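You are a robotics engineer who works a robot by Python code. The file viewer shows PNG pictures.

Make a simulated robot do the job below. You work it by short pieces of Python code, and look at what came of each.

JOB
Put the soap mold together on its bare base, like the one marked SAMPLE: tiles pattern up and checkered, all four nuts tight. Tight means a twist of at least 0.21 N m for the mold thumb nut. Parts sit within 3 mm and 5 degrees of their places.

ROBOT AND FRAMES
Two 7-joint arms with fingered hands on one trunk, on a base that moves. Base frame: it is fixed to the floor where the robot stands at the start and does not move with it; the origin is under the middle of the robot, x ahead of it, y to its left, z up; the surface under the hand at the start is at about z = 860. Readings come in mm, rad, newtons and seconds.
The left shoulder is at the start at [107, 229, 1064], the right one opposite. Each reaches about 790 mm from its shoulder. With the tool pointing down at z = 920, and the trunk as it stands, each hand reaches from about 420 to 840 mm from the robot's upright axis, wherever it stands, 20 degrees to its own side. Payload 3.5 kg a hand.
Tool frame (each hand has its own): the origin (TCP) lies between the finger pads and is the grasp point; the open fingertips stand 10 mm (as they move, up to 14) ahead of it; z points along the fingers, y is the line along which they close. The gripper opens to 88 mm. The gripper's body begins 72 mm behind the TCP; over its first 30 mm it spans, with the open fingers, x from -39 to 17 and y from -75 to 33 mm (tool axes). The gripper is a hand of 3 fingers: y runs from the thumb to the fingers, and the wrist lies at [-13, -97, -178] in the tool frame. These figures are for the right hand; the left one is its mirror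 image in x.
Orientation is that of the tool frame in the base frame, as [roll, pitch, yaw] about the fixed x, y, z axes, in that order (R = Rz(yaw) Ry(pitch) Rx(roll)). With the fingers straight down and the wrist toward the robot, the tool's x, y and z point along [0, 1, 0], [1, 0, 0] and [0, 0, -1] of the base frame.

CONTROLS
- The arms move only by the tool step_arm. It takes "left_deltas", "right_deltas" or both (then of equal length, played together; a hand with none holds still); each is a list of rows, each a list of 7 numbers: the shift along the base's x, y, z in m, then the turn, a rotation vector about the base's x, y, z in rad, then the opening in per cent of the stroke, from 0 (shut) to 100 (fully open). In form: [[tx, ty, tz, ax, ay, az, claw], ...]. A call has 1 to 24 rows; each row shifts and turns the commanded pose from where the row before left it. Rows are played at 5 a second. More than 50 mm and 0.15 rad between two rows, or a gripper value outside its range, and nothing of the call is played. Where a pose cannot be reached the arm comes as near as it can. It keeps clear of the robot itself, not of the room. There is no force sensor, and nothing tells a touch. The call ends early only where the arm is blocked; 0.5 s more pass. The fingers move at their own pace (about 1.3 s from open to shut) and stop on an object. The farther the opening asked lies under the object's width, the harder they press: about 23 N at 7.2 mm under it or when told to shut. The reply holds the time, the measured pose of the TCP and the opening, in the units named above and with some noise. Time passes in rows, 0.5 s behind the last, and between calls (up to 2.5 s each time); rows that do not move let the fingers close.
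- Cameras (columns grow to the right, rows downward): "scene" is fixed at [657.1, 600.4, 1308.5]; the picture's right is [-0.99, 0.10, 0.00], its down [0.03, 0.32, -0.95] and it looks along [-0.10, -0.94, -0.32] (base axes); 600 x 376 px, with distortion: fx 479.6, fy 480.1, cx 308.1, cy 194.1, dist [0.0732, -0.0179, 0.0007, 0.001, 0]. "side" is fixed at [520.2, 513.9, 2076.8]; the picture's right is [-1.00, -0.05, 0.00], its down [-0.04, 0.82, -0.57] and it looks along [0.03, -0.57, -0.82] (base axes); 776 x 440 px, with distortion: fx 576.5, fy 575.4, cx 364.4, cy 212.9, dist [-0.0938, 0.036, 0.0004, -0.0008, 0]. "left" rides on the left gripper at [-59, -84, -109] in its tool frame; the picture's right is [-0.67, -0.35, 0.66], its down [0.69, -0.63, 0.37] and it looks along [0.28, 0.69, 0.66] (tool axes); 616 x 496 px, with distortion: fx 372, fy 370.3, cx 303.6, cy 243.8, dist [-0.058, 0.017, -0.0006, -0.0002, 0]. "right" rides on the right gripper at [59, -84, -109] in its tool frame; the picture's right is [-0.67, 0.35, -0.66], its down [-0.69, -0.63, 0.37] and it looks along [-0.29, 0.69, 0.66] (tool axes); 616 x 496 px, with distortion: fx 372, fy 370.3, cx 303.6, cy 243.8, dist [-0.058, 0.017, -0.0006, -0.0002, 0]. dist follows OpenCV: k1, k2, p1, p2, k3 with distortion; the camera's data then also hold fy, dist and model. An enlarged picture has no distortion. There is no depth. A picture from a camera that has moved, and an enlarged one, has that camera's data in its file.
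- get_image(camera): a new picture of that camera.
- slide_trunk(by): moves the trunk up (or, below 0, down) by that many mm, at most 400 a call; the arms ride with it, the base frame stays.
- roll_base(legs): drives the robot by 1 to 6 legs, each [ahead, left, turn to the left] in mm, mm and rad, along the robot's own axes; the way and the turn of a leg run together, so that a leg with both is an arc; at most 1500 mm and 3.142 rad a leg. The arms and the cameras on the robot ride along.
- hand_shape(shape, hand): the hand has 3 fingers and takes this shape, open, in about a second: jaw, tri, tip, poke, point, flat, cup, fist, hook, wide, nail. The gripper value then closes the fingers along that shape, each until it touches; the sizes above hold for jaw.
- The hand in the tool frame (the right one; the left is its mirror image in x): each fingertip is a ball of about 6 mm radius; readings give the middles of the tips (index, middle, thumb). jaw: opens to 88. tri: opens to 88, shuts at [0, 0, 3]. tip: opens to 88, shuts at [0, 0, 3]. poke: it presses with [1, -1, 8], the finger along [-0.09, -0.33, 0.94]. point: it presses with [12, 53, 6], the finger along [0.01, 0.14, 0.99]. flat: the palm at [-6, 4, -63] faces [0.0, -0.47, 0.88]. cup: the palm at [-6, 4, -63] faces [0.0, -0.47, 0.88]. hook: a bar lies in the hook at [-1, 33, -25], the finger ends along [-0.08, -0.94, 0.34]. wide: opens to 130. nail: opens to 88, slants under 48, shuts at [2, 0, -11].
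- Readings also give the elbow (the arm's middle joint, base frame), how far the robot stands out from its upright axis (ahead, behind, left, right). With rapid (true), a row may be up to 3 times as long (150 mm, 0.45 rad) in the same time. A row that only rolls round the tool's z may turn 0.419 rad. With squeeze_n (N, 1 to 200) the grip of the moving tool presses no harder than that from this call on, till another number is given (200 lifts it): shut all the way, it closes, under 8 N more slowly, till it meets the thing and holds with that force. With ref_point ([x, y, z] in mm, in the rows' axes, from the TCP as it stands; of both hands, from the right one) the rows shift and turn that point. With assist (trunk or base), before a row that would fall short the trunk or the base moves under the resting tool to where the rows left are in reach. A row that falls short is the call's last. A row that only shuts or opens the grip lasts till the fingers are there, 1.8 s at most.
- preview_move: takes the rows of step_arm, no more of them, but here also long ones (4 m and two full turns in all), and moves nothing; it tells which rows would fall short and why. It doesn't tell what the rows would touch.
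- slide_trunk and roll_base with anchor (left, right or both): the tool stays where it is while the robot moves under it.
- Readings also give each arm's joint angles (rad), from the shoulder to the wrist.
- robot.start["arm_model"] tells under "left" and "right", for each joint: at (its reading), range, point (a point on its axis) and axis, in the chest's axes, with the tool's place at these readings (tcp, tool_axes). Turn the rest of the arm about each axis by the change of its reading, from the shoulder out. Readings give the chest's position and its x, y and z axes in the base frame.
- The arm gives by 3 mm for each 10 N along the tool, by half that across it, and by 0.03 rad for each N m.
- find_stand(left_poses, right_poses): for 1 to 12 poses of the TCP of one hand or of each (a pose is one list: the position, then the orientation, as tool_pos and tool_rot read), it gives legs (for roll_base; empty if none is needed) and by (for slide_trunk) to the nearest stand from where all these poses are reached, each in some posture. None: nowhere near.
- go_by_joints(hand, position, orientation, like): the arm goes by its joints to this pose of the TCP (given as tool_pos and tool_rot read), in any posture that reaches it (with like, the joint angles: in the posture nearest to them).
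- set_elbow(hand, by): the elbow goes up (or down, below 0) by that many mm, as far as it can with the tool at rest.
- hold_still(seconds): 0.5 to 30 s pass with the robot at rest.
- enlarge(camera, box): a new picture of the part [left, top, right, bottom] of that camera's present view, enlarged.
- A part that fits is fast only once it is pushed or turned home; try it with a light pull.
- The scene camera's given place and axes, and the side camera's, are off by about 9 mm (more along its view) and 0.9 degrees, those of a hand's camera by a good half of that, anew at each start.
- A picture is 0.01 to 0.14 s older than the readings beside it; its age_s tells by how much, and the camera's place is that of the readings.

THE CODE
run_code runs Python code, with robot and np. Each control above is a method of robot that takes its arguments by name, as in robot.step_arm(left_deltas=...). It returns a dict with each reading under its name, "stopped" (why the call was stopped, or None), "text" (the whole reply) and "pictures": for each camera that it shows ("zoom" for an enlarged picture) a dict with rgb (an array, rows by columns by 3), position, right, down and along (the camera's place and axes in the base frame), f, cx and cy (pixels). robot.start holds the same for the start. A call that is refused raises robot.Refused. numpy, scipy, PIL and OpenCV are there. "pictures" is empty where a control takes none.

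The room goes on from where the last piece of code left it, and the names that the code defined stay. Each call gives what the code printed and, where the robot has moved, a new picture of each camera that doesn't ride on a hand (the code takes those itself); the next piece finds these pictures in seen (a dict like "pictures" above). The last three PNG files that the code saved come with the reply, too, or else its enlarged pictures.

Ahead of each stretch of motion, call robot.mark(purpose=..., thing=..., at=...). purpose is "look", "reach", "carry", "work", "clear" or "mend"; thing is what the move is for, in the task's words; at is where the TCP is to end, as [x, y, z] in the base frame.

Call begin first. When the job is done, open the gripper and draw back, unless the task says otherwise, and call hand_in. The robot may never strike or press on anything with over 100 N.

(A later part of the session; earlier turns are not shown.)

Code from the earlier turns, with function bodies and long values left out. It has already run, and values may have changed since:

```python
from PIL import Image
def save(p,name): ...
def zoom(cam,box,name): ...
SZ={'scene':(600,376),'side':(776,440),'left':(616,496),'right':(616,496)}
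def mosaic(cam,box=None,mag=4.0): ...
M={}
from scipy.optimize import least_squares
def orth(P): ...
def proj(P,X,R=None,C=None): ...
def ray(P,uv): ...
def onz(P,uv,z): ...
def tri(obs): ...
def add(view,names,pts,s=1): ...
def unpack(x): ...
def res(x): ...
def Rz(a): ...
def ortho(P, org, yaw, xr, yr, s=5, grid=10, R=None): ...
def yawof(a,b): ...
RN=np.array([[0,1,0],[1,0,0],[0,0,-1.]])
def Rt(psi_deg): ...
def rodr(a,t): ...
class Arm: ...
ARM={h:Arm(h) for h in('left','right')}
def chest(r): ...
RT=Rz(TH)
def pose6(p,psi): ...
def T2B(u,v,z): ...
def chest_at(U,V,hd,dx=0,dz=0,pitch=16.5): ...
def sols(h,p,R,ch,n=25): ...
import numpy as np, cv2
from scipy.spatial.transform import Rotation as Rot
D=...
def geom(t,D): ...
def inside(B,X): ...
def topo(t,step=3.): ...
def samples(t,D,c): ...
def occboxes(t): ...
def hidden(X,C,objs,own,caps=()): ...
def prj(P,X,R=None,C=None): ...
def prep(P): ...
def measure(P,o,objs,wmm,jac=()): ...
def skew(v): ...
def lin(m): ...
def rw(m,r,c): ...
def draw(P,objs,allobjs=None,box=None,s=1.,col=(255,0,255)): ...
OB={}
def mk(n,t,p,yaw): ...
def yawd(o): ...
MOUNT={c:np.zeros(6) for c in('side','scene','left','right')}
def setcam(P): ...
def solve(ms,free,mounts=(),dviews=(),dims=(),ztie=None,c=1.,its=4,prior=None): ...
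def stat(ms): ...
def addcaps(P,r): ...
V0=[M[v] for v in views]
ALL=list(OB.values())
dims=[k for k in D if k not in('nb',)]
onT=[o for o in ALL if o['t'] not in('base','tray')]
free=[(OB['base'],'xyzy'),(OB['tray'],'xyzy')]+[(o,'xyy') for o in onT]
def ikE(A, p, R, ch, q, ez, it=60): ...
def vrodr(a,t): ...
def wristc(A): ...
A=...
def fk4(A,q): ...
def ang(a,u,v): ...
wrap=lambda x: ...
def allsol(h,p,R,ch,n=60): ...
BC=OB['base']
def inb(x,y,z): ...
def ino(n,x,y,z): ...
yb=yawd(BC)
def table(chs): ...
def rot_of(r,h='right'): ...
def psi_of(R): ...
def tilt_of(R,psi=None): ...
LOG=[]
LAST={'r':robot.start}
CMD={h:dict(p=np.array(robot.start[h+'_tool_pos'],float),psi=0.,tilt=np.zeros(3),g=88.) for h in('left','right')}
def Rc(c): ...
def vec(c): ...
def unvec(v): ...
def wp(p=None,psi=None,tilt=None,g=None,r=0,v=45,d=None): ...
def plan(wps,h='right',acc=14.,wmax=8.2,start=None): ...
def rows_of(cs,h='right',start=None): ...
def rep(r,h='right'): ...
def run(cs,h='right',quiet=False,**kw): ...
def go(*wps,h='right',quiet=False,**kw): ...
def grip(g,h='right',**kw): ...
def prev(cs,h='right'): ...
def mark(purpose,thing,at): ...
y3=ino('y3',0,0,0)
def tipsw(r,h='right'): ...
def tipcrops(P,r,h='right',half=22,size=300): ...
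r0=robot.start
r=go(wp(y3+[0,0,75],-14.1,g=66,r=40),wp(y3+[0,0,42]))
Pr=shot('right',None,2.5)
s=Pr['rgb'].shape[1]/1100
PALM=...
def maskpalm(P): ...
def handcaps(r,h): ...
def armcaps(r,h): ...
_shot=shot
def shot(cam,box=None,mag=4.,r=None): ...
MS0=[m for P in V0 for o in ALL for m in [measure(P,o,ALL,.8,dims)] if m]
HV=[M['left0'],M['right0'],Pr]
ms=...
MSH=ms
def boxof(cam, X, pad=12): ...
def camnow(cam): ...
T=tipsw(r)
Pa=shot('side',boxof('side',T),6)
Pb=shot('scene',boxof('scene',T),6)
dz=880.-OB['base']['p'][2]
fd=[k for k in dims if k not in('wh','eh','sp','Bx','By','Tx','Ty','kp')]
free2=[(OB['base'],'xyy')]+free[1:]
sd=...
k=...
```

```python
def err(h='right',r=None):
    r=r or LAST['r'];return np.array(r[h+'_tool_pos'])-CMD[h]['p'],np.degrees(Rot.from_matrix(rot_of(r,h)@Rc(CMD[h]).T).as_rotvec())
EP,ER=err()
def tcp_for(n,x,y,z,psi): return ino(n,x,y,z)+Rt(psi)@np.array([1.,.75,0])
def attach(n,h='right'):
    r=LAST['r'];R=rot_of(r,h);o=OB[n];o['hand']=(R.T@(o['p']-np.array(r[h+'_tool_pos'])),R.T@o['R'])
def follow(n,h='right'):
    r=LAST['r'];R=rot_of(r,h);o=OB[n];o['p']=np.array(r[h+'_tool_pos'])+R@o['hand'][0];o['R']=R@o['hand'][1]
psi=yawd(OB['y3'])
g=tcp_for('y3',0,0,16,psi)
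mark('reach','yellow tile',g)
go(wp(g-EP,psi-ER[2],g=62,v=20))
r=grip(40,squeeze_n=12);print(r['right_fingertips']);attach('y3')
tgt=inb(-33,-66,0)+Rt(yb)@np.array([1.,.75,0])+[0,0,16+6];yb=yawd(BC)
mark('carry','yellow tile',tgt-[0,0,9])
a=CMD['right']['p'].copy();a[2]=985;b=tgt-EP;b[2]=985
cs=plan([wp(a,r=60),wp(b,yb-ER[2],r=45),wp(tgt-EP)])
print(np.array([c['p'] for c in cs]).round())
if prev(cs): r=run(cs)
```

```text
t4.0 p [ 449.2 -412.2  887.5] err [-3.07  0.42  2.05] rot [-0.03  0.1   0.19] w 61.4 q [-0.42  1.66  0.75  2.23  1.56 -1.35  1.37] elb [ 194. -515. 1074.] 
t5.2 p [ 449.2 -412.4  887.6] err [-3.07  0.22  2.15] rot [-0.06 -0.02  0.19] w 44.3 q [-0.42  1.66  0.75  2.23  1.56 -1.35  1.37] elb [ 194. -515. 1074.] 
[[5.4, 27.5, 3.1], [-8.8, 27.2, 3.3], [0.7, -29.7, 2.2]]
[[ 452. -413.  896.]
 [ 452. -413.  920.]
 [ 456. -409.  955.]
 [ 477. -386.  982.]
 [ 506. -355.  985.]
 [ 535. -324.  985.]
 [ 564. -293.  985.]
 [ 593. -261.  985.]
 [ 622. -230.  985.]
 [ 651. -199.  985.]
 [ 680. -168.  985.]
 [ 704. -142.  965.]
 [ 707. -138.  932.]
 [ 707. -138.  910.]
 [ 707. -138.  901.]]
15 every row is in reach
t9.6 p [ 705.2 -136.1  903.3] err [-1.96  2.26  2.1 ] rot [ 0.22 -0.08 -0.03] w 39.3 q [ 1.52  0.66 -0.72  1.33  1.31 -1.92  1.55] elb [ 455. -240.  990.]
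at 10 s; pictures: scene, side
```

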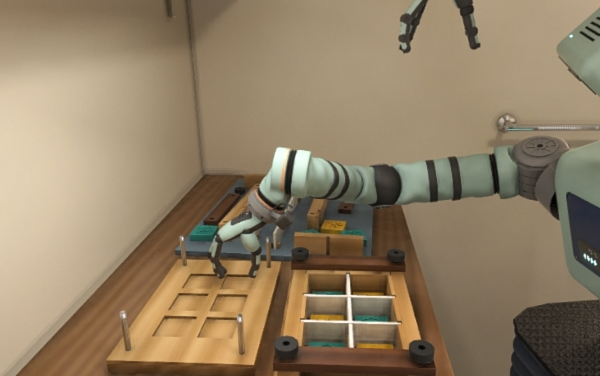

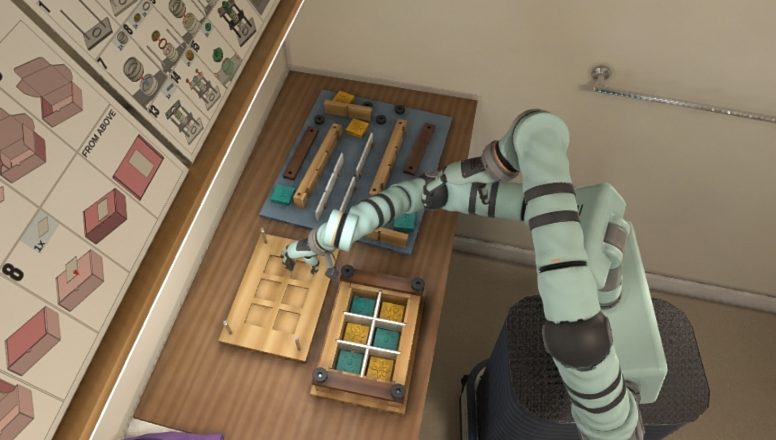

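```python
r=LAST['r'];print(r['right_fingertips'])
def corners(o,pad=0):
    B=occboxes(o['t']);lo=B[:,0::2].min(0)-pad;hi=B[:,1::2].max(0)+pad
    return np.array([[x,y,z] for x in(lo[0],hi[0]) for y in(lo[1],hi[1]) for z in(lo[2],hi[2])])@o['R'].T+o['p']
def shots(X,cams=('side','scene','right'),mag=dict(side=6,scene=6,right=3,left=5),pad=6):
    return [shot(c,boxof(c,X,pad if c[0]=='s' else 25),mag[c]) for c in cams]
def fitobj(Ps,objs,modes,ws=(3,1.5,.8),ref=(),dv=True,verbose=True):
    hv=[P for P in Ps if P['cam'] in('left','right')] if (dv and ref) else []
    for w in ws:
        ms=[m for P in Ps for o in list(objs)+[o for o in ref if P in hv or False] for m in [measure(P,o,ALL,w)] if m] if False else []
        for P in Ps:
            for o in list(objs)+(list(ref) if any(P is Q for Q in hv) else []):
                m=measure(P,o,ALL,w)
                if m: ms.append(m)
        solve(ms,list(zip(objs,modes)),dviews=hv,c=w*.6)
    if verbose:
        for o in objs:
            print(o['n'],o['p'],'yaw %.2f'%yawd(o),'tilt',np.degrees(Rot.from_matrix(Rz(np.radians(yawd(o))).T@o['R']).as_rotvec()[:2]),[P['cam']+' '+stat(k) for P in Ps for k in [[m for m in ms if m['o'] is o and m['P'] is P]] if k])
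        for P in hv: print('  dv',np.degrees(P['dv'][:3]),P['R0']@P['dv'][3:],stat([m for m in ms if m['P'] is P]))
    return ms
def sheet(Ps,objs,size=520,name='a1.png',boxes=None):
    ims=[draw(P,objs,ALL,s=-size) for P in Ps];H=max(i.shape[0] for i in ims)
    Image.fromarray(np.hstack([np.pad(i,((0,H-i.shape[0]),(0,4),(0,0))) for i in ims])).save(name)
Ps=shots(corners(OB['y3'],8),('side','scene','left'))
ms=fitobj(Ps,[OB['y3']],['xyy'],ws=(5,3,1.5,.8))
sheet(Ps,[OB['y3']],330)
Pr2=shot('right',None,2.5)
for w in (4,2,.8):
    ms=[m for m in [measure(Pr2,BC,ALL,w,dims)] if m]
    solve(ms,[],dviews=[Pr2],c=w*.6);print(stat(ms),np.degrees(Pr2['dv'][:3]),Pr2['R0']@Pr2['dv'][3:])
Image.fromarray(draw(Pr2,[BC],ALL,box=[0,0,Pr2['rgb'].shape[1],Pr2['rgb'].shape[0]],s=-900)).save('a2.png')
A=ARM['right']
for L_ in [robot.start]+LOG:
    pp,RR,_,_=A.fk(np.array(L_['right_joint angles']),chest(L_));print(np.array(L_['right_tool_pos'])-pp,np.degrees(Rot.from_matrix(rot_of(L_)@RR.T).as_rotvec()),L_['chest position'],L_['left_tool_pos'])
```

```text
[[4.8, 26.4, 4.1], [-9.3, 25.7, 2.9], [0.1, -27.0, 2.4]]
y3 [ 449.76 -415.1   870.25] yaw -11.33 tilt [0. 0.] ['side n=6/11 med=0.32 in=50%', 'scene n=10/83 med=0.47 in=40%']
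Traceback (most recent call last):
  File "code24", line 27, in <module>
    sheet(Ps,[OB['y3']],330)
    ~~~~~^^^^^^^^^^^^^^^^^^^
  File "code24", line 23, in sheet
    ims=[draw(P,objs,ALL,s=-size) for P in Ps];H=max(i.shape[0] for i in ims)
         ~~~~^^^^^^^^^^^^^^^^^^^^
cv2.error: OpenCV(4.12.0) /io/opencv/modules/imgproc/src/resize.cpp:4208: error: (-215:Assertion failed) !ssize.empty() in function 'resize'
at 10 s; pictures: 164_zoom.png, 166_zoom.png, 167_zoom.png
```

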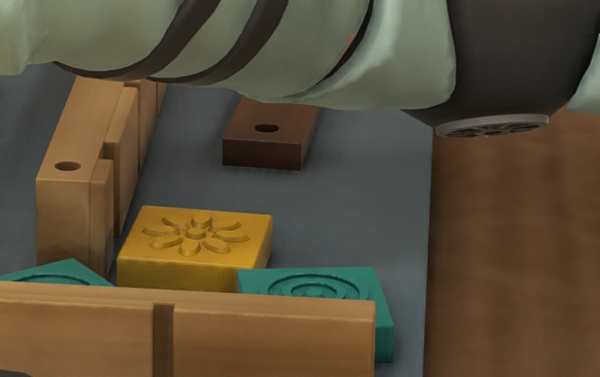

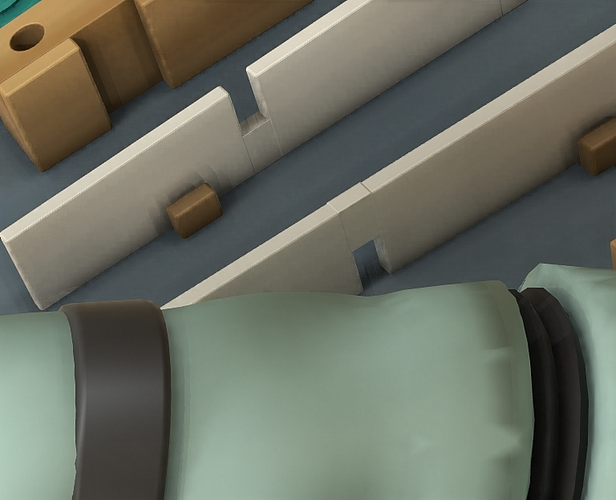

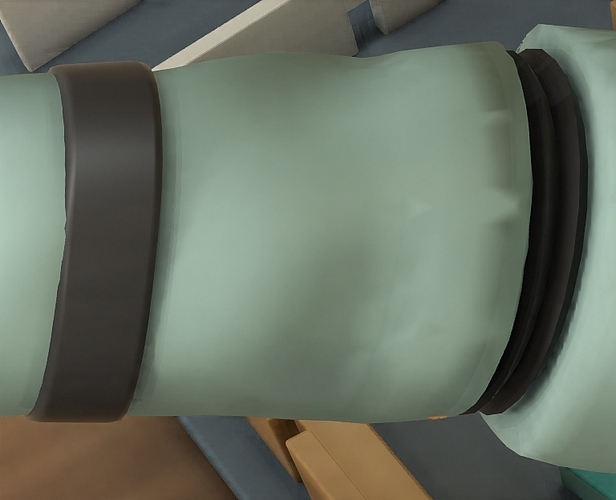

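```python
Pq=shot('scene',[285,190,385,260],6);save(Pq,'a1.png');print(Pq['rgb'].shape)
Pr2=shot('right',None,2.5)
for w in (4,2,.8):
    ms=[m for m in [measure(Pr2,BC,ALL,w,dims)] if m]
    solve(ms,[],dviews=[Pr2],c=w*.6);print(stat(ms),np.degrees(Pr2['dv'][:3]),Pr2['R0']@Pr2['dv'][3:])
MSH2=ms
Image.fromarray(draw(Pr2,[BC],ALL,box=[0,0,Pr2['rgb'].shape[1],Pr2['rgb'].shape[0]],s=-900)).save('a2.png')
A=ARM['right']
for L_ in [robot.start]+LOG:
    pp,RR,_,_=A.fk(np.array(L_['right_joint angles']),chest(L_));print(np.array(L_['right_tool_pos'])-pp,np.degrees(Rot.from_matrix(rot_of(L_)@RR.T).as_rotvec()),L_['chest position'],L_['left_tool_pos'])
```

```text
(419, 601, 3)
n=431/436 med=0.09 in=91% [ 0.03 -0.13 -0.03] [ 1.06 -2.11  0.37]
n=422/426 med=0.09 in=99% [ 0.03 -0.1  -0.03] [ 1.07 -2.05  0.28]
n=421/426 med=0.10 in=100% [-0.   -0.05 -0.03] [ 1.07 -1.88  0.25]
[ 3.03 -2.   -2.69] [ 0.17  0.11 -0.11] [58.4, -2.1, 1038.4] [397.2, -78.7, 1274.9]
[ 2.79 -2.69 -4.62] [0.02 0.33 0.05] [58.6, -2.0, 1038.4] [397.5, -79.1, 1275.3]
[ 0.96 -1.81 -2.72] [ 0.07  0.25 -0.  ] [58.6, -2.0, 1038.4] [397.5, -79.1, 1275.4]
[ 0.94 -2.02 -2.65] [ 0.03  0.13 -0.  ] [58.6, -2.0, 1038.4] [397.5, -79.1, 1275.3]
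[ 2.45 -1.04 -1.86] [0.24 0.1  0.07] [59.9, 0.1, 1037.1] [398.2, -79.1, 1276.1]
at 10 s; pictures: a1.png, a2.png
```

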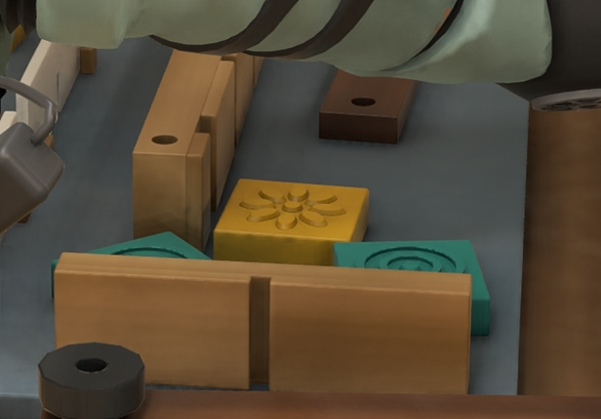

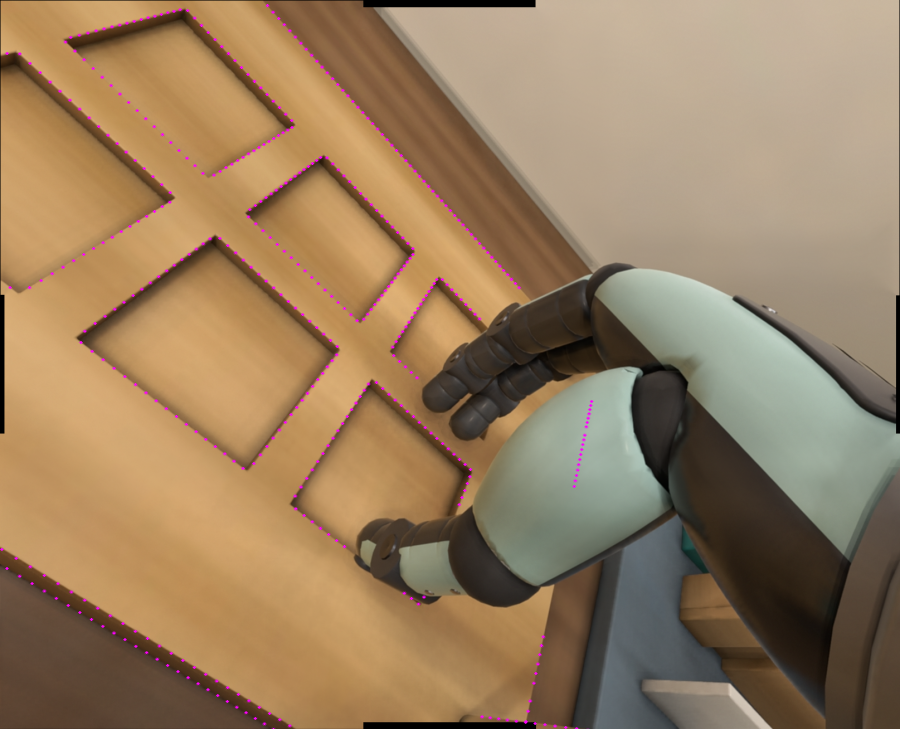

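```python
VS=np.array([.003]*3+[.9]*3)
for m in MS0+MSH+MSH2:   # freeze the start poses for later calibration
    pass
CAL={n:dict(o) for n,o in OB.items()}
CAL['y3'].update(p=np.array([450.42,-414.01,OB['tray']['p'][2]]),R=Rz(np.radians(-14.09)))
for n in CAL: CAL[n]['p']=CAL[n]['p'].copy()
for m in MS0+MSH+MSH2: m['o']=CAL[m['o']['n']]
MSC=MS0+MSH+MSH2;HV=[M['left0'],M['right0'],Pr,Pr2]
conT=[CAL[o['n']] for o in onT];cfree=[(CAL['base'],'xyy'),(CAL['tray'],'xyzy')]+[(o,'xyy') for o in conT]
for c in (2,.5): sd=solve(MSC,cfree,mounts=MOUNT.keys(),dviews=HV,ztie=(CAL['tray'],conT),c=c,its=6)
for k,v in MOUNT.items(): print(k,np.degrees(v[:3]),v[3:],np.degrees(sd[k][:3]),sd[k][3:])
for P in HV: print(np.degrees(P['dv'][:3]),P['R0']@P['dv'][3:])
for n in OB: OB[n]['p']=CAL[n]['p'].copy();OB[n]['R']=CAL[n]['R'].copy()
for n in('base','tray'): print(n,OB[n]['p'],round(yawd(OB[n]),2))
ZT=OB['tray']['p'][2]
def truetool(P):
    # the tool's pose from the located hand camera
    r=P['r'];h=P['cam'];p=np.array(r[h+'_tool_pos']);R=rot_of(r,h);d=MOUNT[h]
    Rm=P['R0']@Rot.from_rotvec(d[:3]).as_matrix();Cm=P['C0']+P['R0']@d[3:];Q=P['R']@Rm.T
    return P['C']+Q@(p-Cm),Q@R
def truer(P):
    p,R=truetool(P);r=dict(P['r']);r[P['cam']+'_tool_pos']=p;r[P['cam']+'_tool_rot']=Rot.from_matrix(R).as_euler('xyz');return r
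for P,c,ps in ((M['right0'],robot.start['right_tool_pos'],0),(Pr,y3+[0,0,42],-14.1),(Pr2,CMD['right']['p'],CMD['right']['psi'])):
    P.setdefault('r',robot.start);p,R=truetool(P);print('true-cmd',p-c,np.degrees(Rot.from_matrix(R@Rt(ps).T).as_rotvec()))
setcam(Pq)
o=OB['y3'];c=onz(Pq,(293,206),ZT+16);a=onz(Pq,(240,179),ZT+15);b=onz(Pq,(368,188),ZT+15);o['p']=np.r_[c[:2],ZT];o['R']=Rz(np.arctan2(*(a-b)[[1,0]]))
Pq['caps']=[]
ms=fitobj([Pq],[o,OB['g3'],OB['g2'],OB['endL']],['xyy']*4,ws=(2,1,.6));print([ (n,CAL[n]['p'],round(yawd(CAL[n]),1)) for n in('g3','g2','endL')])
rt=truer(Pr2);T=tipsw(rt)
Pa2=shot('side',boxof('side',T),6);Pb2=shot('scene',boxof('scene',T),6)
Image.fromarray(np.vstack([np.hstack(tipcrops(Pr2,rt)+tipcrops(Pa2,rt)),np.hstack(tipcrops(Pb2,rt)+[cv2.resize(draw(Pq,[o,OB['g3'],OB['g2']],ALL,box=[0,60,600,360]),(600,300))])])).save('a1.png')
```

```text
side [ 0.15 -0.37 -0.29] [-1.91  2.63  3.31] [0.01 0.06 0.08] [1.75 0.73 0.48]
scene [-0.86 -0.1   0.5 ] [  2.81   3.81 -11.09] [0.01 0.09 0.03] [1.86 0.29 0.75]
left [-0.4  -0.21 -0.17] [ 1.88 -1.07 -0.65] [0.15 0.15 0.15] [1.11 1.1  1.1 ]
right [ 0.06 -0.25  0.3 ] [ 2.19 -2.23 -2.71] [0.11 0.1  0.11] [0.78 0.93 0.77]
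[-0.15 -0.08 -0.06] [-0.04 -0.19 -0.04]
[0.02 0.02 0.04] [-0.84  0.33  0.1 ]
[-0.03  0.03  0.06] [ 0.51  0.52 -0.14]
[ 0.03 -0.14  0.01] [ 0.32 -0.96  0.39]
base [749.25 -81.29 880.  ] -10.16
tray [ 586.82 -489.42  870.25] -14.03
true-cmd [-0.78  0.34  0.14] [ 0.08 -0.01 -0.06]
true-cmd [-0.43 -0.15  0.67] [-0.16 -0.01  0.34]
true-cmd [-1.65  1.62  2.27] [ 0.34 -0.02  0.04]
y3 [ 501.51 -356.56  870.25] yaw -18.51 tilt [0. 0.] ['scene n=71/72 med=0.04 in=82%']
g3 [ 468.9  -298.25  870.25] yaw -4.03 tilt [0. 0.] ['scene n=47/47 med=0.04 in=94%']
g2 [ 560.98 -309.5   870.25] yaw 24.89 tilt [0. 0.] ['scene n=26/26 med=0.03 in=96%']
endL [ 528.73 -248.02  870.25] yaw -104.42 tilt [0. 0.] ['scene n=154/180 med=0.18 in=66%']
[('g3', array([ 468.91, -297.83,  870.25]), np.float64(-4.2)), ('g2', array([ 561.08, -309.06,  870.25]), np.float64(24.7)), ('endL', array([ 528.73, -247.8 ,  870.25]), np.float64(-104.4))]
at 10 s; pictures: a1.png
```

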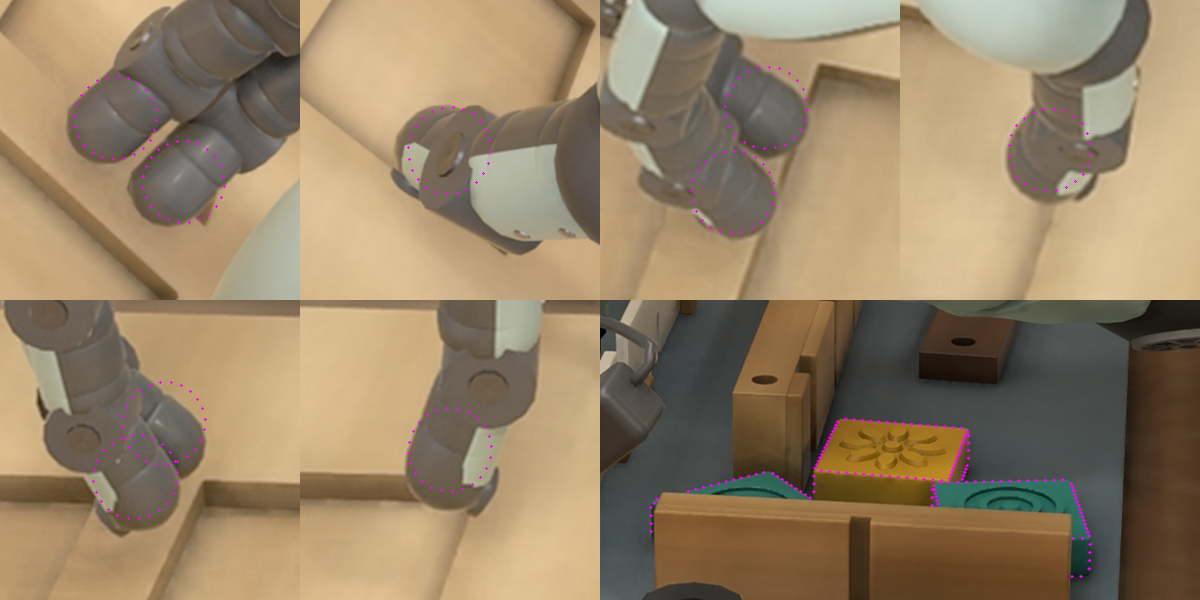

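```python
def simarm(cs,q,ch,c0,h='right',W=None,lam=1e-3,k0=0.,qr=None,sub=4):
    A=ARM[h];q=np.array(q,float);out=[];W=np.ones(7) if W is None else np.array(W,float)
    pp,RR,_,_=A.fk(q,ch);dp=pp-c0['p'];v0=vec(c0)
    for c in cs:
        v1=vec(c)
        for t in np.arange(1,sub+1)/sub:
            cc=unvec(v0+(v1-v0)*t);p=cc['p']+dp;R=Rc(cc)
            for it in range(6):
                pp,RR,ps,ax=A.fk(q,ch);e=np.r_[(p-pp)/1000,.3*Rot.from_matrix(R@RR.T).as_rotvec()]
                J=np.vstack([np.cross(ax,pp-ps).T/1000,.3*ax.T]);w=W.copy()
                for _ in range(3):
                    Jw=J*w;Pi=w[:,None]*Jw.T@np.linalg.inv(Jw@Jw.T+lam**2*np.eye(6));dq=Pi@e
                    if k0 and it==0: dq=dq+(np.eye(7)-Pi@J)@(k0/sub*((qr if qr is not None else A.rng.mean(1))-q))
                    bad=((q+dq<A.rng[:,0]+.02)&(dq<0))|((q+dq>A.rng[:,1]-.02)&(dq>0))
                    if not bad.any(): break
                    w[bad]=0
                q=q+dq*min(1,.2/max(np.abs(dq).max(),1e-9))
        v0=v1;pp,RR,ps,ax=A.fk(q,ch);out.append((q.copy(),ps[3].copy(),np.linalg.norm(p-pp)))
    return out
ch=chest(LAST['r'])
c00=dict(p=np.array(robot.start['right_tool_pos']),psi=0.,tilt=np.zeros(3),g=88.)
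cs1=plan([wp(y3+[0,0,75],-14.1,g=66,r=40),wp(y3+[0,0,42])],start=c00)
c01=dict(cs[0]);c01['p']=cs[0]['p']-[0,0,10.5]
for lam,k0 in [(1e-3,0),(.03,0),(1e-3,.05),(1e-3,.2)]:
    o1=simarm(cs1,robot.start['right_joint angles'],ch,c00,lam=lam,k0=k0)[-1]
    o2=simarm(cs,LOG[2]['right_joint angles'],ch,c01,lam=lam,k0=k0)[-1]
    print(lam,k0,o1[0],(RT.T@o1[1]).round(),o2[0],(RT.T@o2[1]).round())
print(LOG[0]['right_joint angles'],LOG[3]['right_joint angles'])
```

```text
0.001 0 [-0.42  1.65  0.84  2.21  1.66 -1.42  1.34] [ 195. -510. 1073.] [-0.94  2.54  1.47  1.74  1.72 -1.39  1.7 ] [ 367. -347. 1163.]
0.03 0 [-0.42  1.65  0.84  2.21  1.66 -1.42  1.34] [ 195. -510. 1073.] [-0.94  2.54  1.33  1.7   1.62 -1.1   1.6 ] [ 368. -348. 1161.]
0.001 0.05 [-0.24  1.6   0.72  2.22  1.68 -1.52  1.35] [ 199. -512. 1051.] [-0.44  2.16  1.05  2.07  1.77 -1.    1.45] [ 277. -437. 1179.]
0.001 0.2 [-0.13  1.55  0.65  2.23  1.69 -1.6   1.36] [ 203. -512. 1034.] [ 0.36  1.56  0.39  2.4   1.64 -1.49  1.58] [ 254. -497. 1031.]
[-0.408, 1.642, 0.846, 2.217, 1.67, -1.438, 1.328] [1.52, 0.658, -0.721, 1.328, 1.307, -1.915, 1.553]
at 10 s; pictures: none, as the robot has not moved
```

```python
HELD={'right':None,'left':None}
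OFF={'p':np.array([-1.,.5,1.2]),'r':np.zeros(3)}
def locate(h='right',ws=(4,2,.8),mag=2.5,skip=(),box=None):
    P=shot(h,box,mag)
    ref=[o for o in ALL if o['n']!=HELD[h] and o['n'] not in skip]
    for w in ws:
        ms=[m for o in ref for m in [measure(P,o,ALL,w)] if m]
        solve(ms,[],dviews=[P],c=w*.6)
    p,R=truetool(P);P['ms']=ms;P['tp']=p;P['tR']=R
    OFF['p']=p-CMD[h]['p'];OFF['r']=np.degrees(Rot.from_matrix(R@Rc(CMD[h]).T).as_rotvec())
    print('loc',stat(ms),'true',p,'off',OFF['p'],OFF['r'],'dv',P['R0']@P['dv'][3:],np.degrees(P['dv'][:3]))
    return P
def full(P,objs=None,size=800,name='a1.png'):
    Image.fromarray(draw(P,objs or ALL,ALL,box=[0,0,P['rgb'].shape[1],P['rgb'].shape[0]],s=-size)).save(name)
def over(p,z): return np.r_[p[:2],z]
yb=yawd(BC)
psi=yawd(OB['g3']);g=tcp_for('g3',0,0,13.3,psi)
mark('mend','green tile',g)
cs=plan([wp(over(CMD['right']['p'],975),r=50),wp(over(g,975),psi,g=64,r=50),wp(g+[0,0,24]-OFF['p'])])
if prev(cs): r=run(cs)
P=locate();full(P)
```

```text
12 every row is in reach
t12.3 p [ 468.2 -296.8  907.9] err [-2.52  1.01  1.55] rot [ 0.24  0.19 -0.25] w 64.9 q [ 0.69  1.44 -0.08  2.37  1.73 -1.88  1.65] elb [ 297. -474. 1003.] 
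loc n=852/867 med=0.10 in=92% true [ 467.84 -296.62  909.09] off [-2.88  1.19  2.75] [ 0.33  0.21 -0.2 ] dv [-0.38 -0.06  1.32] [ 0.04 -0.09  0.01]
at 12 s; pictures: scene, side, a1.png
```

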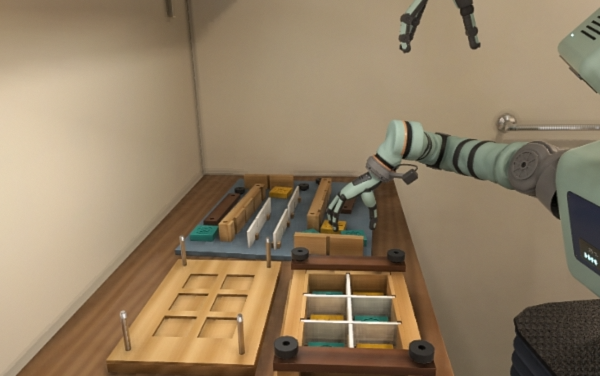

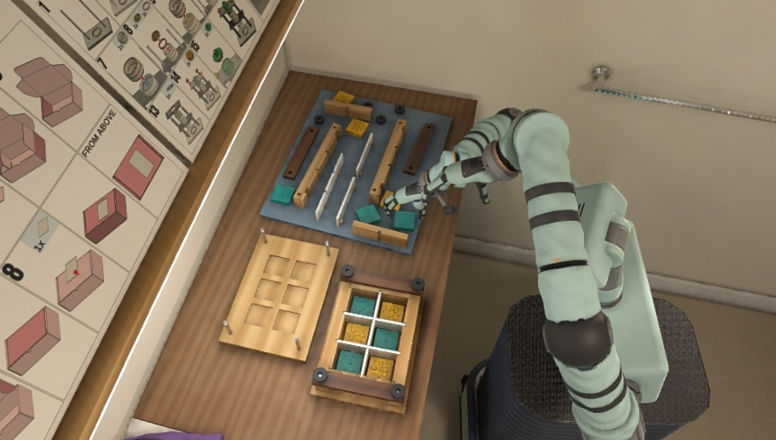

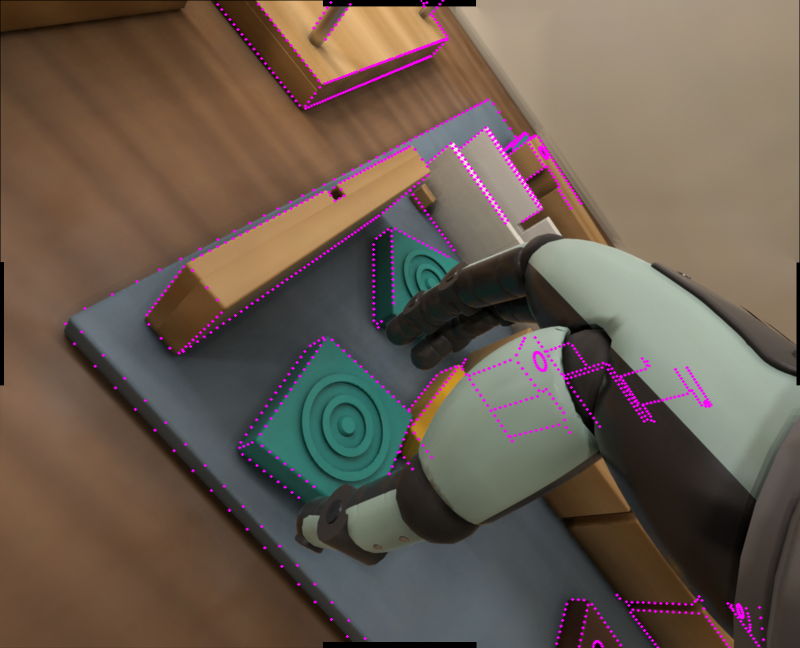

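```python
mark('reach','green tile',g)
r=go(wp(g-OFF['p'],psi-OFF['r'][2],v=20))
P=locate();print(g,r['right_fingertips'])
def tiplow(P):
    rt=truer(P);T=tipsw(rt,P['cam']);return T[:,2]-8.
print('tip bottoms',tiplow(P))
```

```text
t13.3 p [ 469.6 -297.6  883. ] err [-3.   0.9  2.2] rot [0.19 0.31 0.12] w 64.9 q [ 0.62  1.39 -0.09  2.37  1.63 -1.85  1.61] elb [ 291. -476.  983.] 
loc n=768/783 med=0.09 in=93% true [ 468.87 -298.36  883.29] off [-3.73  0.13  2.49] [0.21 0.34 0.09] dv [-0.63 -0.76  0.36] [-0.04 -0.02  0.02]
[ 469.72 -297.31  883.55] [[5.5, 38.2, 3.7], [-8.5, 38.0, 3.1], [-0.5, -38.8, 3.2]]
tip bottoms [871.37 871.93 872.33]
at 13 s; pictures: scene, side, 200_zoom.png, 201_zoom.png, 202_zoom.png
```

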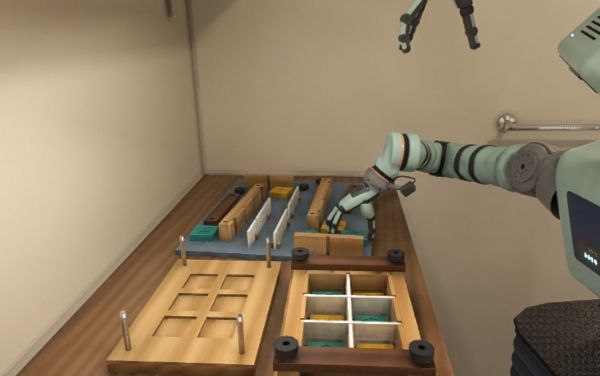

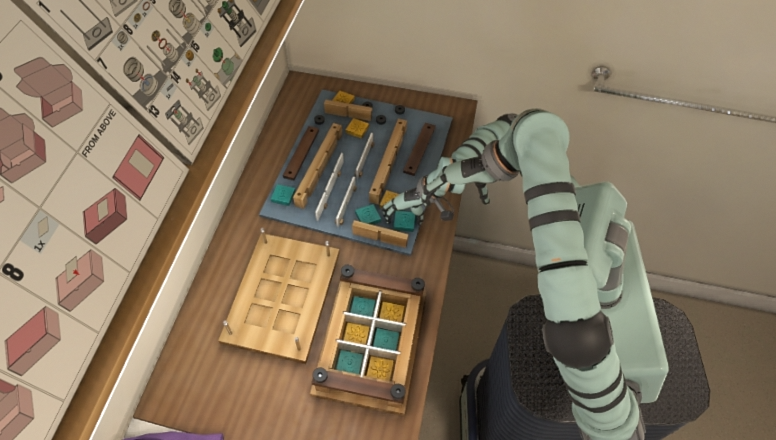

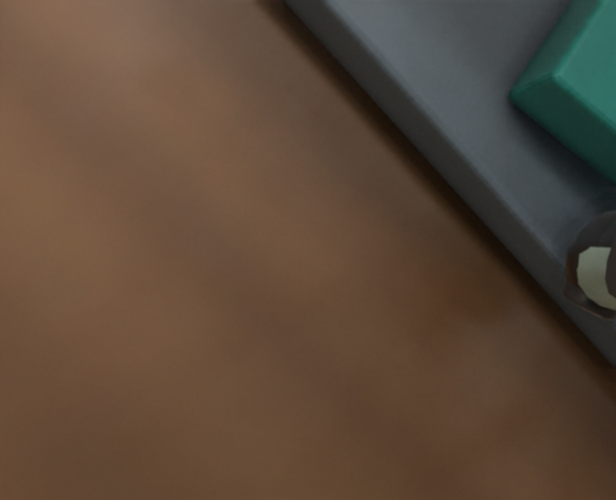

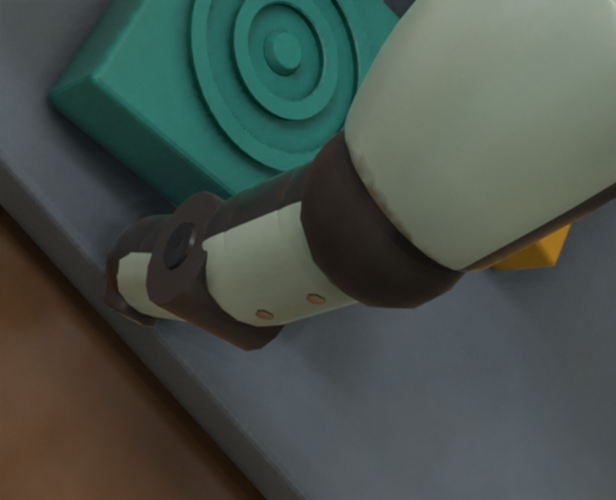

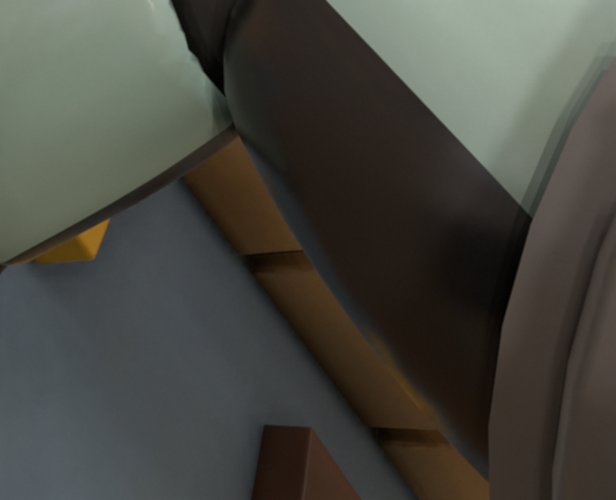

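```python
r=grip(40,squeeze_n=12);print(r['right_fingertips'])
HELD['right']='g3'
P=locate()
Ps=[P]+shots(corners(OB['g3'],12),('side','scene'))
ms=fitobj(Ps,[OB['g3']],['full'],ws=(2,1,.6))
def attach(n,P):
    o=OB[n];o['hand']=(P['tR'].T@(o['p']-P['tp']),P['tR'].T@o['R']);print('in hand',o['hand'][0],np.degrees(Rot.from_matrix(RN@o['hand'][1]).as_rotvec()))
attach('g3',P)
sheet(Ps,[OB['g3']],400)
```

```text
t14.5 p [ 469.6 -297.5  882.9] err [-3.   1.   2.1] rot [0.19 0.31 0.12] w 44.9 q [ 0.62  1.39 -0.09  2.37  1.63 -1.85  1.61] elb [ 291. -476.  983.] 
[[5.4, 28.6, 4.2], [-10.2, 28.4, 3.3], [0.0, -29.7, 3.5]]
loc n=723/736 med=0.09 in=92% true [ 468.86 -298.22  883.15] off [-3.74  0.27  2.34] [0.21 0.33 0.08] dv [-0.64 -0.69  0.29] [-0.04 -0.01  0.03]
g3 [ 469.74 -297.93  870.32] yaw -5.11 tilt [ 0.27 -0.16] ['right n=54/54 med=0.03 in=100%', 'side n=60/63 med=0.13 in=100%', 'scene n=28/28 med=0.07 in=100%']
in hand [ 0.31  0.93 12.82] [ 0.09 -0.51 -1.35]
at 15 s; pictures: scene, side, a1.png
```

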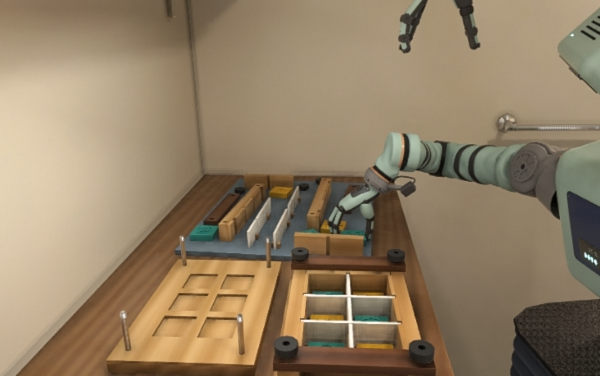

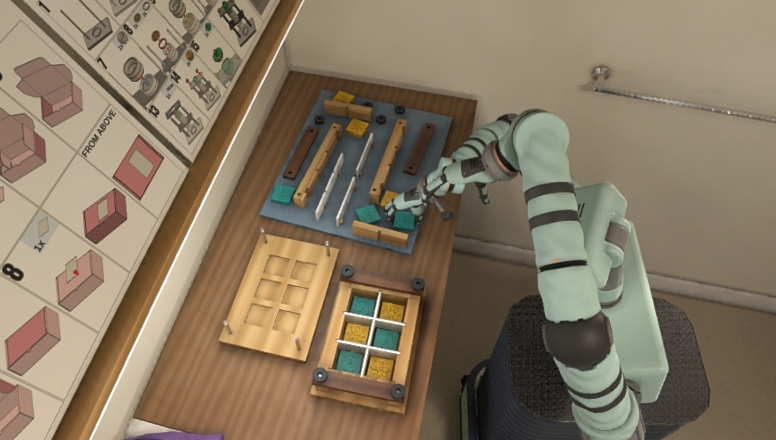

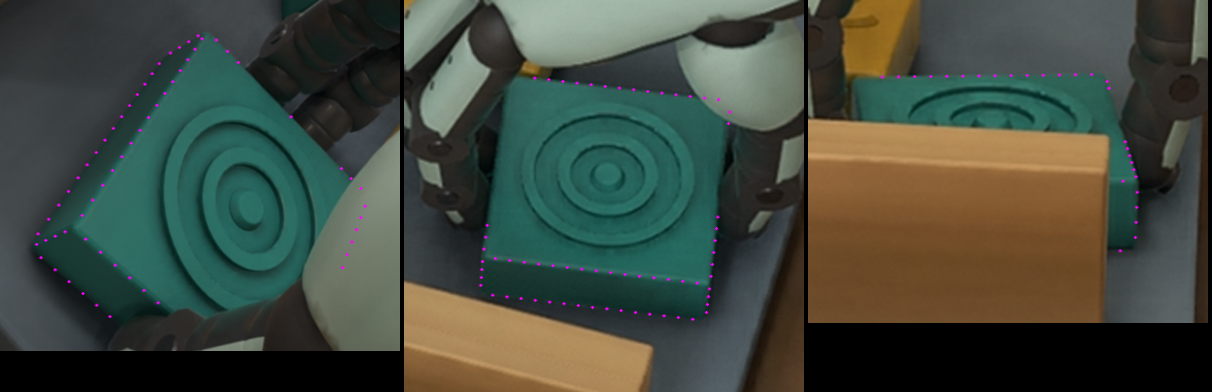

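```python
cprev=dict(p=np.array([707.16,-138.36,901.2]),psi=yb,tilt=np.zeros(3),g=40.)
for lam,k0 in [(1e-3,0),(1e-3,.02)]:
    o2=simarm(cs,LOG[3]['right_joint angles'],ch,cprev,lam=lam,k0=k0)[-1];print(o2[0],(RT.T@o2[1]).round())
print(LOG[4]['right_joint angles'])
def cmd_for(n,p,R,h='right',tilt=True):
    # command that brings the held thing n to the pose (p,R)
    hp,hR=OB[n]['hand'];Rtl=R@hR.T
    if not tilt: Rtl=Rt(psi_of(Rtl))
    pt=p-Rtl@hp;Rcm=Rot.from_rotvec(-np.radians(OFF['r'])).as_matrix()@Rtl
    ps=psi_of(Rcm);return pt-OFF['p'],ps,Rot.from_matrix(Rcm@Rt(ps).T).as_rotvec()
p_,ps_,tl_=cmd_for('g3',inb(-33,0,6),BC['R']);print(p_,ps_,np.degrees(tl_))
cs=plan([wp(over(CMD['right']['p'],985),r=60),wp(over(p_,985),ps_,tl_,r=45),wp(p_)])
for o_ in simarm(cs,LAST['r']['right_joint angles'],ch,CMD['right'])[::2]: print(o_[0],(RT.T@o_[1]).round(),round(o_[2],1))
Image.new('RGB',(8,8)).save('a1.png')
```

```text
[ 0.67  1.43 -0.06  2.37  1.74 -1.89  1.64] [ 298. -475. 1000.]
[ 0.72  1.59 -0.17  2.37  1.7  -1.68  1.61] [ 288. -482. 1045.]
[0.691, 1.435, -0.08, 2.37, 1.733, -1.883, 1.649]
[719.65 -75.91 896.48] -8.897194794775814 [-0.21  0.18  0.  ]
[ 0.64  1.41 -0.08  2.37  1.67 -1.85  1.62] [ 297. -475.  990.] 0.0
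[ 0.86  1.51 -0.12  2.32  1.9  -1.92  1.66] [ 309. -471. 1036.] 0.0
[ 1.34  1.3  -0.49  2.12  1.94 -2.15  1.82] [ 383. -411. 1041.] 0.0
[ 1.51  1.02 -0.65  1.86  1.82 -2.23  1.85] [ 434. -335. 1033.] 0.0
[ 1.64  0.75 -0.7   1.51  1.62 -2.18  1.74] [ 459. -252. 1032.] 0.0
[ 1.73  0.52 -0.75  1.11  1.37 -1.96  1.53] [ 461. -175. 1036.] 0.0
[ 1.64  0.5  -0.79  1.13  1.27 -1.85  1.52] [ 459. -179. 1005.] 0.0
at 15 s; pictures: a1.png
```

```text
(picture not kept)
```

```python
def follow(n,P):
    o=OB[n];o['p']=P['tp']+P['tR']@o['hand'][0];o['R']=P['tR']@o['hand'][1]
def relb(o,ref=None):
    ref=ref or BC;p=ref['R'].T@(o['p']-ref['p']);R=ref['R'].T@o['R'];y=np.arctan2(R[1,0],R[0,0])
    return p,np.degrees(y),np.degrees(Rot.from_matrix(R@Rz(y).T).as_rotvec()[:2])
def check(n,cams=('side','scene'),ws=(3,1.5,.7),size=400,pad=12,extra=(),show=True,h='right'):
    o=OB[n];r=LAST['r']
    if HELD[h]==n: R=rot_of(r,h);o['p']=np.array(r[h+'_tool_pos'])+R@o['hand'][0];o['R']=R@o['hand'][1]
    P=locate(h,skip=[n])
    if HELD[h]==n: follow(n,P)
    Ps=[P]+shots(corners(o,pad),cams)
    rt=truer(P)
    for Q in Ps: addcaps(Q,rt)
    ms=fitobj(Ps,[o],['full'],ws=ws)
    if HELD[h]==n: attach(n,P)
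    p,y,t=relb(o);print('IN BASE',n,p,'yaw %.2f'%y,'tilt',t,'sd',np.degrees(o['sd'][:3]),o['sd'][3:])
    if show: sheet(Ps,[o]+[OB[e] for e in extra],size)
    else: tiny()
    return Ps
def tiny(): Image.new('RGB',(4,4)).save('a1.png')
mark('carry','green tile',p_+OFF['p']-[0,0,8])
if prev(cs): r=run(cs)
Ps=check('g3',extra=['base'])
```

```text
14 every row is in reach
t17.9 p [717.8 -73.4 897.5] err [-1.85  2.51  1.02] rot [0.2  0.14 0.14] w 43.4 q [ 1.62  0.51 -0.8   1.15  1.26 -1.84  1.53] elb [ 459. -183. 1000.] 
loc n=376/384 med=0.06 in=97% true [718.26 -72.89 898.4 ] off [-1.39  3.02  1.91] [0.14 0.12 0.18] dv [0.37 0.57 0.8 ] [ 0.03  0.04 -0.05]
g3 [717.2  -71.54 888.12] yaw -12.36 tilt [-1.07  2.12] ['right n=21/53 med=0.29 in=62%', 'side n=27/58 med=0.30 in=59%', 'scene n=51/69 med=0.08 in=67%']
in hand [ 1.19 -1.2  10.28] [-0.88  1.86 -3.63]
IN BASE g3 [-33.27   3.94   8.12] yaw -2.20 tilt [-0.99  2.16] sd [0.18 0.45 0.51] [0.26 0.19 0.14]
at 18 s; pictures: scene, side, a1.png
```

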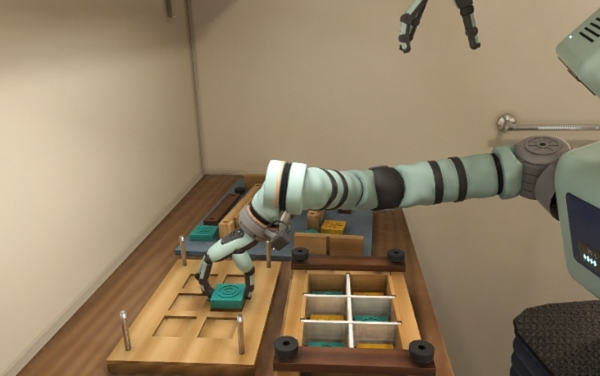

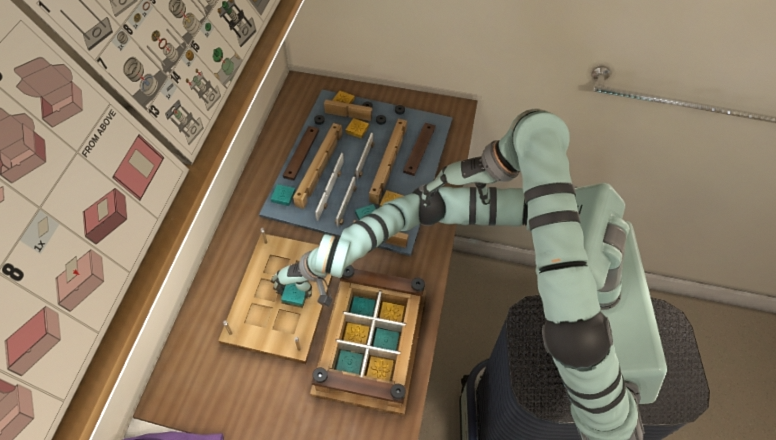

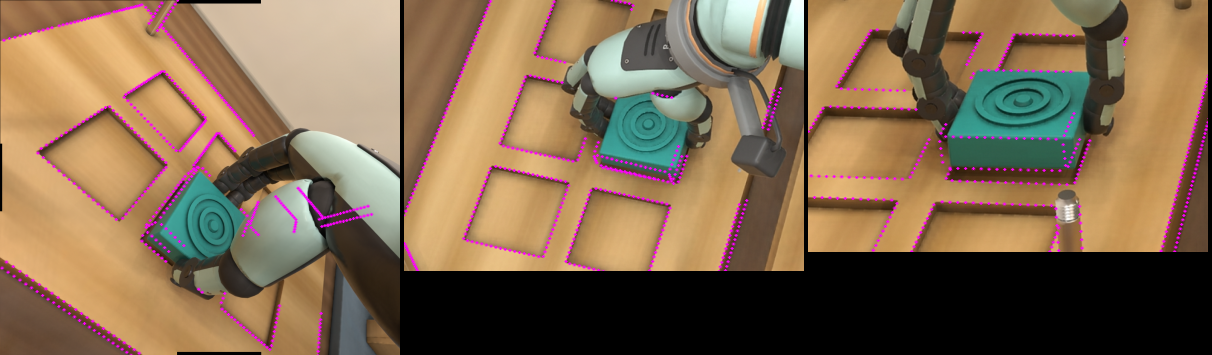

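```python
print(r['right_fingertips'])
o=OB['g3']
def crop(P,X,half,size=500,gam=.75):
    uv,z=prj(P,np.array(X,float)[None]);u=uv[0];s=size/(2*half*P['f']/z[0])
    A_=np.array([[s,0,size/2-s*u[0]],[0,s,size/2-s*u[1]]]);im=cv2.warpAffine(P['rgb'],A_,(size,size),flags=cv2.INTER_CUBIC)
    return (255*(im/255.)**gam).astype(np.uint8),(lambda uv:(np.array(uv,float)-A_[:,2])/s)
cr=[crop(P,o['p']+[0,0,10],52,500) for P in Ps]
Image.fromarray(np.hstack([c[0] for c in cr])).save('a1.png')
```

```text
[[5.5, 27.4, 3.6], [-9.1, 26.8, 3.0], [0.1, -29.7, 2.2]]
at 18 s; pictures: a1.png
```

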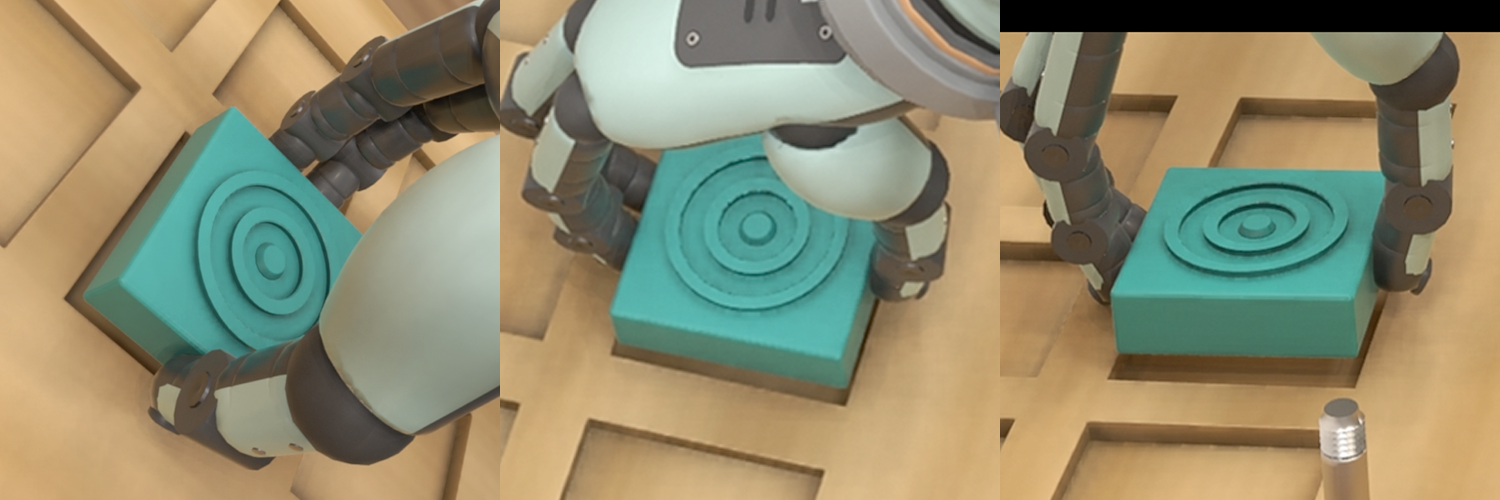

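```python
def pnp(o,obs):
    def f(x):
        R=Rot.from_rotvec(x[:3]).as_matrix()@o['R'];p=o['p']+x[3:]
        return np.concatenate([(prj(P,(R@np.array(L,float)+p)[None])[0][0]-uv)/P['f']*np.linalg.norm(p-P['C']) for P,L,uv in obs]+[x[:3]*.5])
    s=least_squares(f,np.zeros(6));o['R']=Rot.from_rotvec(s.x[:3]).as_matrix()@o['R'];o['p']=o['p']+s.x[3:];return np.abs(s.fun).max()
t=24.6
obs=[(Ps[0],(t,t,14.7),cr[0][1]((232,107))),(Ps[0],(-t,t,14.7),cr[0][1]((121,283))),(Ps[0],(-t,t,.3),cr[0][1]((85,297))),
(Ps[1],(t,t,14.7),cr[1][1]((112,315))),(Ps[1],(-t,t,14.7),cr[1][1]((341,358))),(Ps[1],(-t,t,.3),cr[1][1]((346,388))),
(Ps[2],(t,t,14.7),cr[2][1]((112,294))),(Ps[2],(-t,t,14.7),cr[2][1]((353,299))),(Ps[2],(t,-t,14.7),cr[2][1]((166,168))),(Ps[2],(-t,t,.3),cr[2][1]((358,356)))]
print(pnp(o,obs));print(relb(o))
ms=fitobj(Ps,[o],['full'],ws=(1.5,.7));attach('g3',Ps[0]);print(relb(o))
def cropd(P,objs,X,half,size=400):
    im,inv=crop(P,X,half,size);u0=inv((0,0));s=1/(inv((1,0))[0]-u0[0])
    for o in objs:
        L,T,K=samples(o['t'],D,(P['C']-o['p'])@o['R']);Xw=L[K>=0]@o['R'].T+o['p'];Xw=Xw[~hidden(Xw,P['C'],ALL,o,P.get('caps',()))];uv,z=prj(P,Xw)
        for u in (uv[z>10]-u0)*s:
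            if abs(u).max()<3e3: cv2.circle(im,(int(round(u[0]*8)),int(round(u[1]*8))),7,(255,0,255) if o is objs[0] else (0,80,255),-1,cv2.LINE_AA,3)
    return im
def sheet2(Ps,objs,X,half,size=400,name='a1.png'): Image.fromarray(np.hstack([cropd(P,objs,X,half,size) for P in Ps])).save(name)
sheet2(Ps,[o,BC],o['p']+[0,0,8],50)
```

```text
0.6734627642237975
(array([-34.02,   0.04,   5.9 ]), np.float64(1.493592145909802), array([-0.66,  0.41]))
g3 [715.65 -75.04 886.15] yaw -9.24 tilt [-0.31  0.19] ['right n=51/52 med=0.06 in=86%', 'side n=50/52 med=0.12 in=96%', 'scene n=66/67 med=0.05 in=82%']
in hand [-2.5  -2.19 12.27] [-0.2  -0.1  -0.53]
(array([-34.17,   0.22,   6.15]), np.float64(0.9209424047336839), array([-0.32,  0.18]))
at 18 s; pictures: a1.png
```

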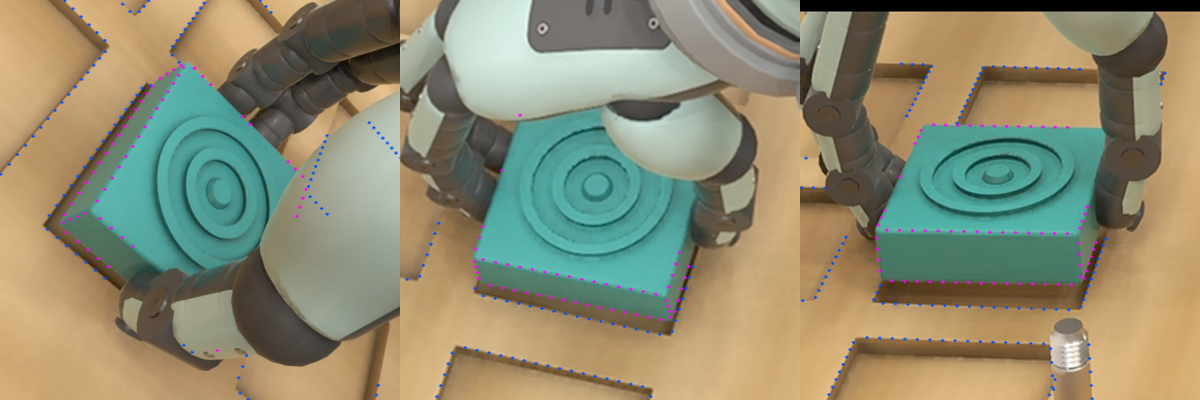

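```python
sheet2([Ps[0]],[o,BC],o['p']+[0,0,8],55,800)
print(Ps[0]['dv'],Ps[0]['position'],Ps[0]['spread'])
```

```text
[ 0.    0.   -0.    0.21 -0.9  -0.52] [ 643.1   -3.5 1006.5] [0. 0. 0.]
at 18 s; pictures: a1.png
```

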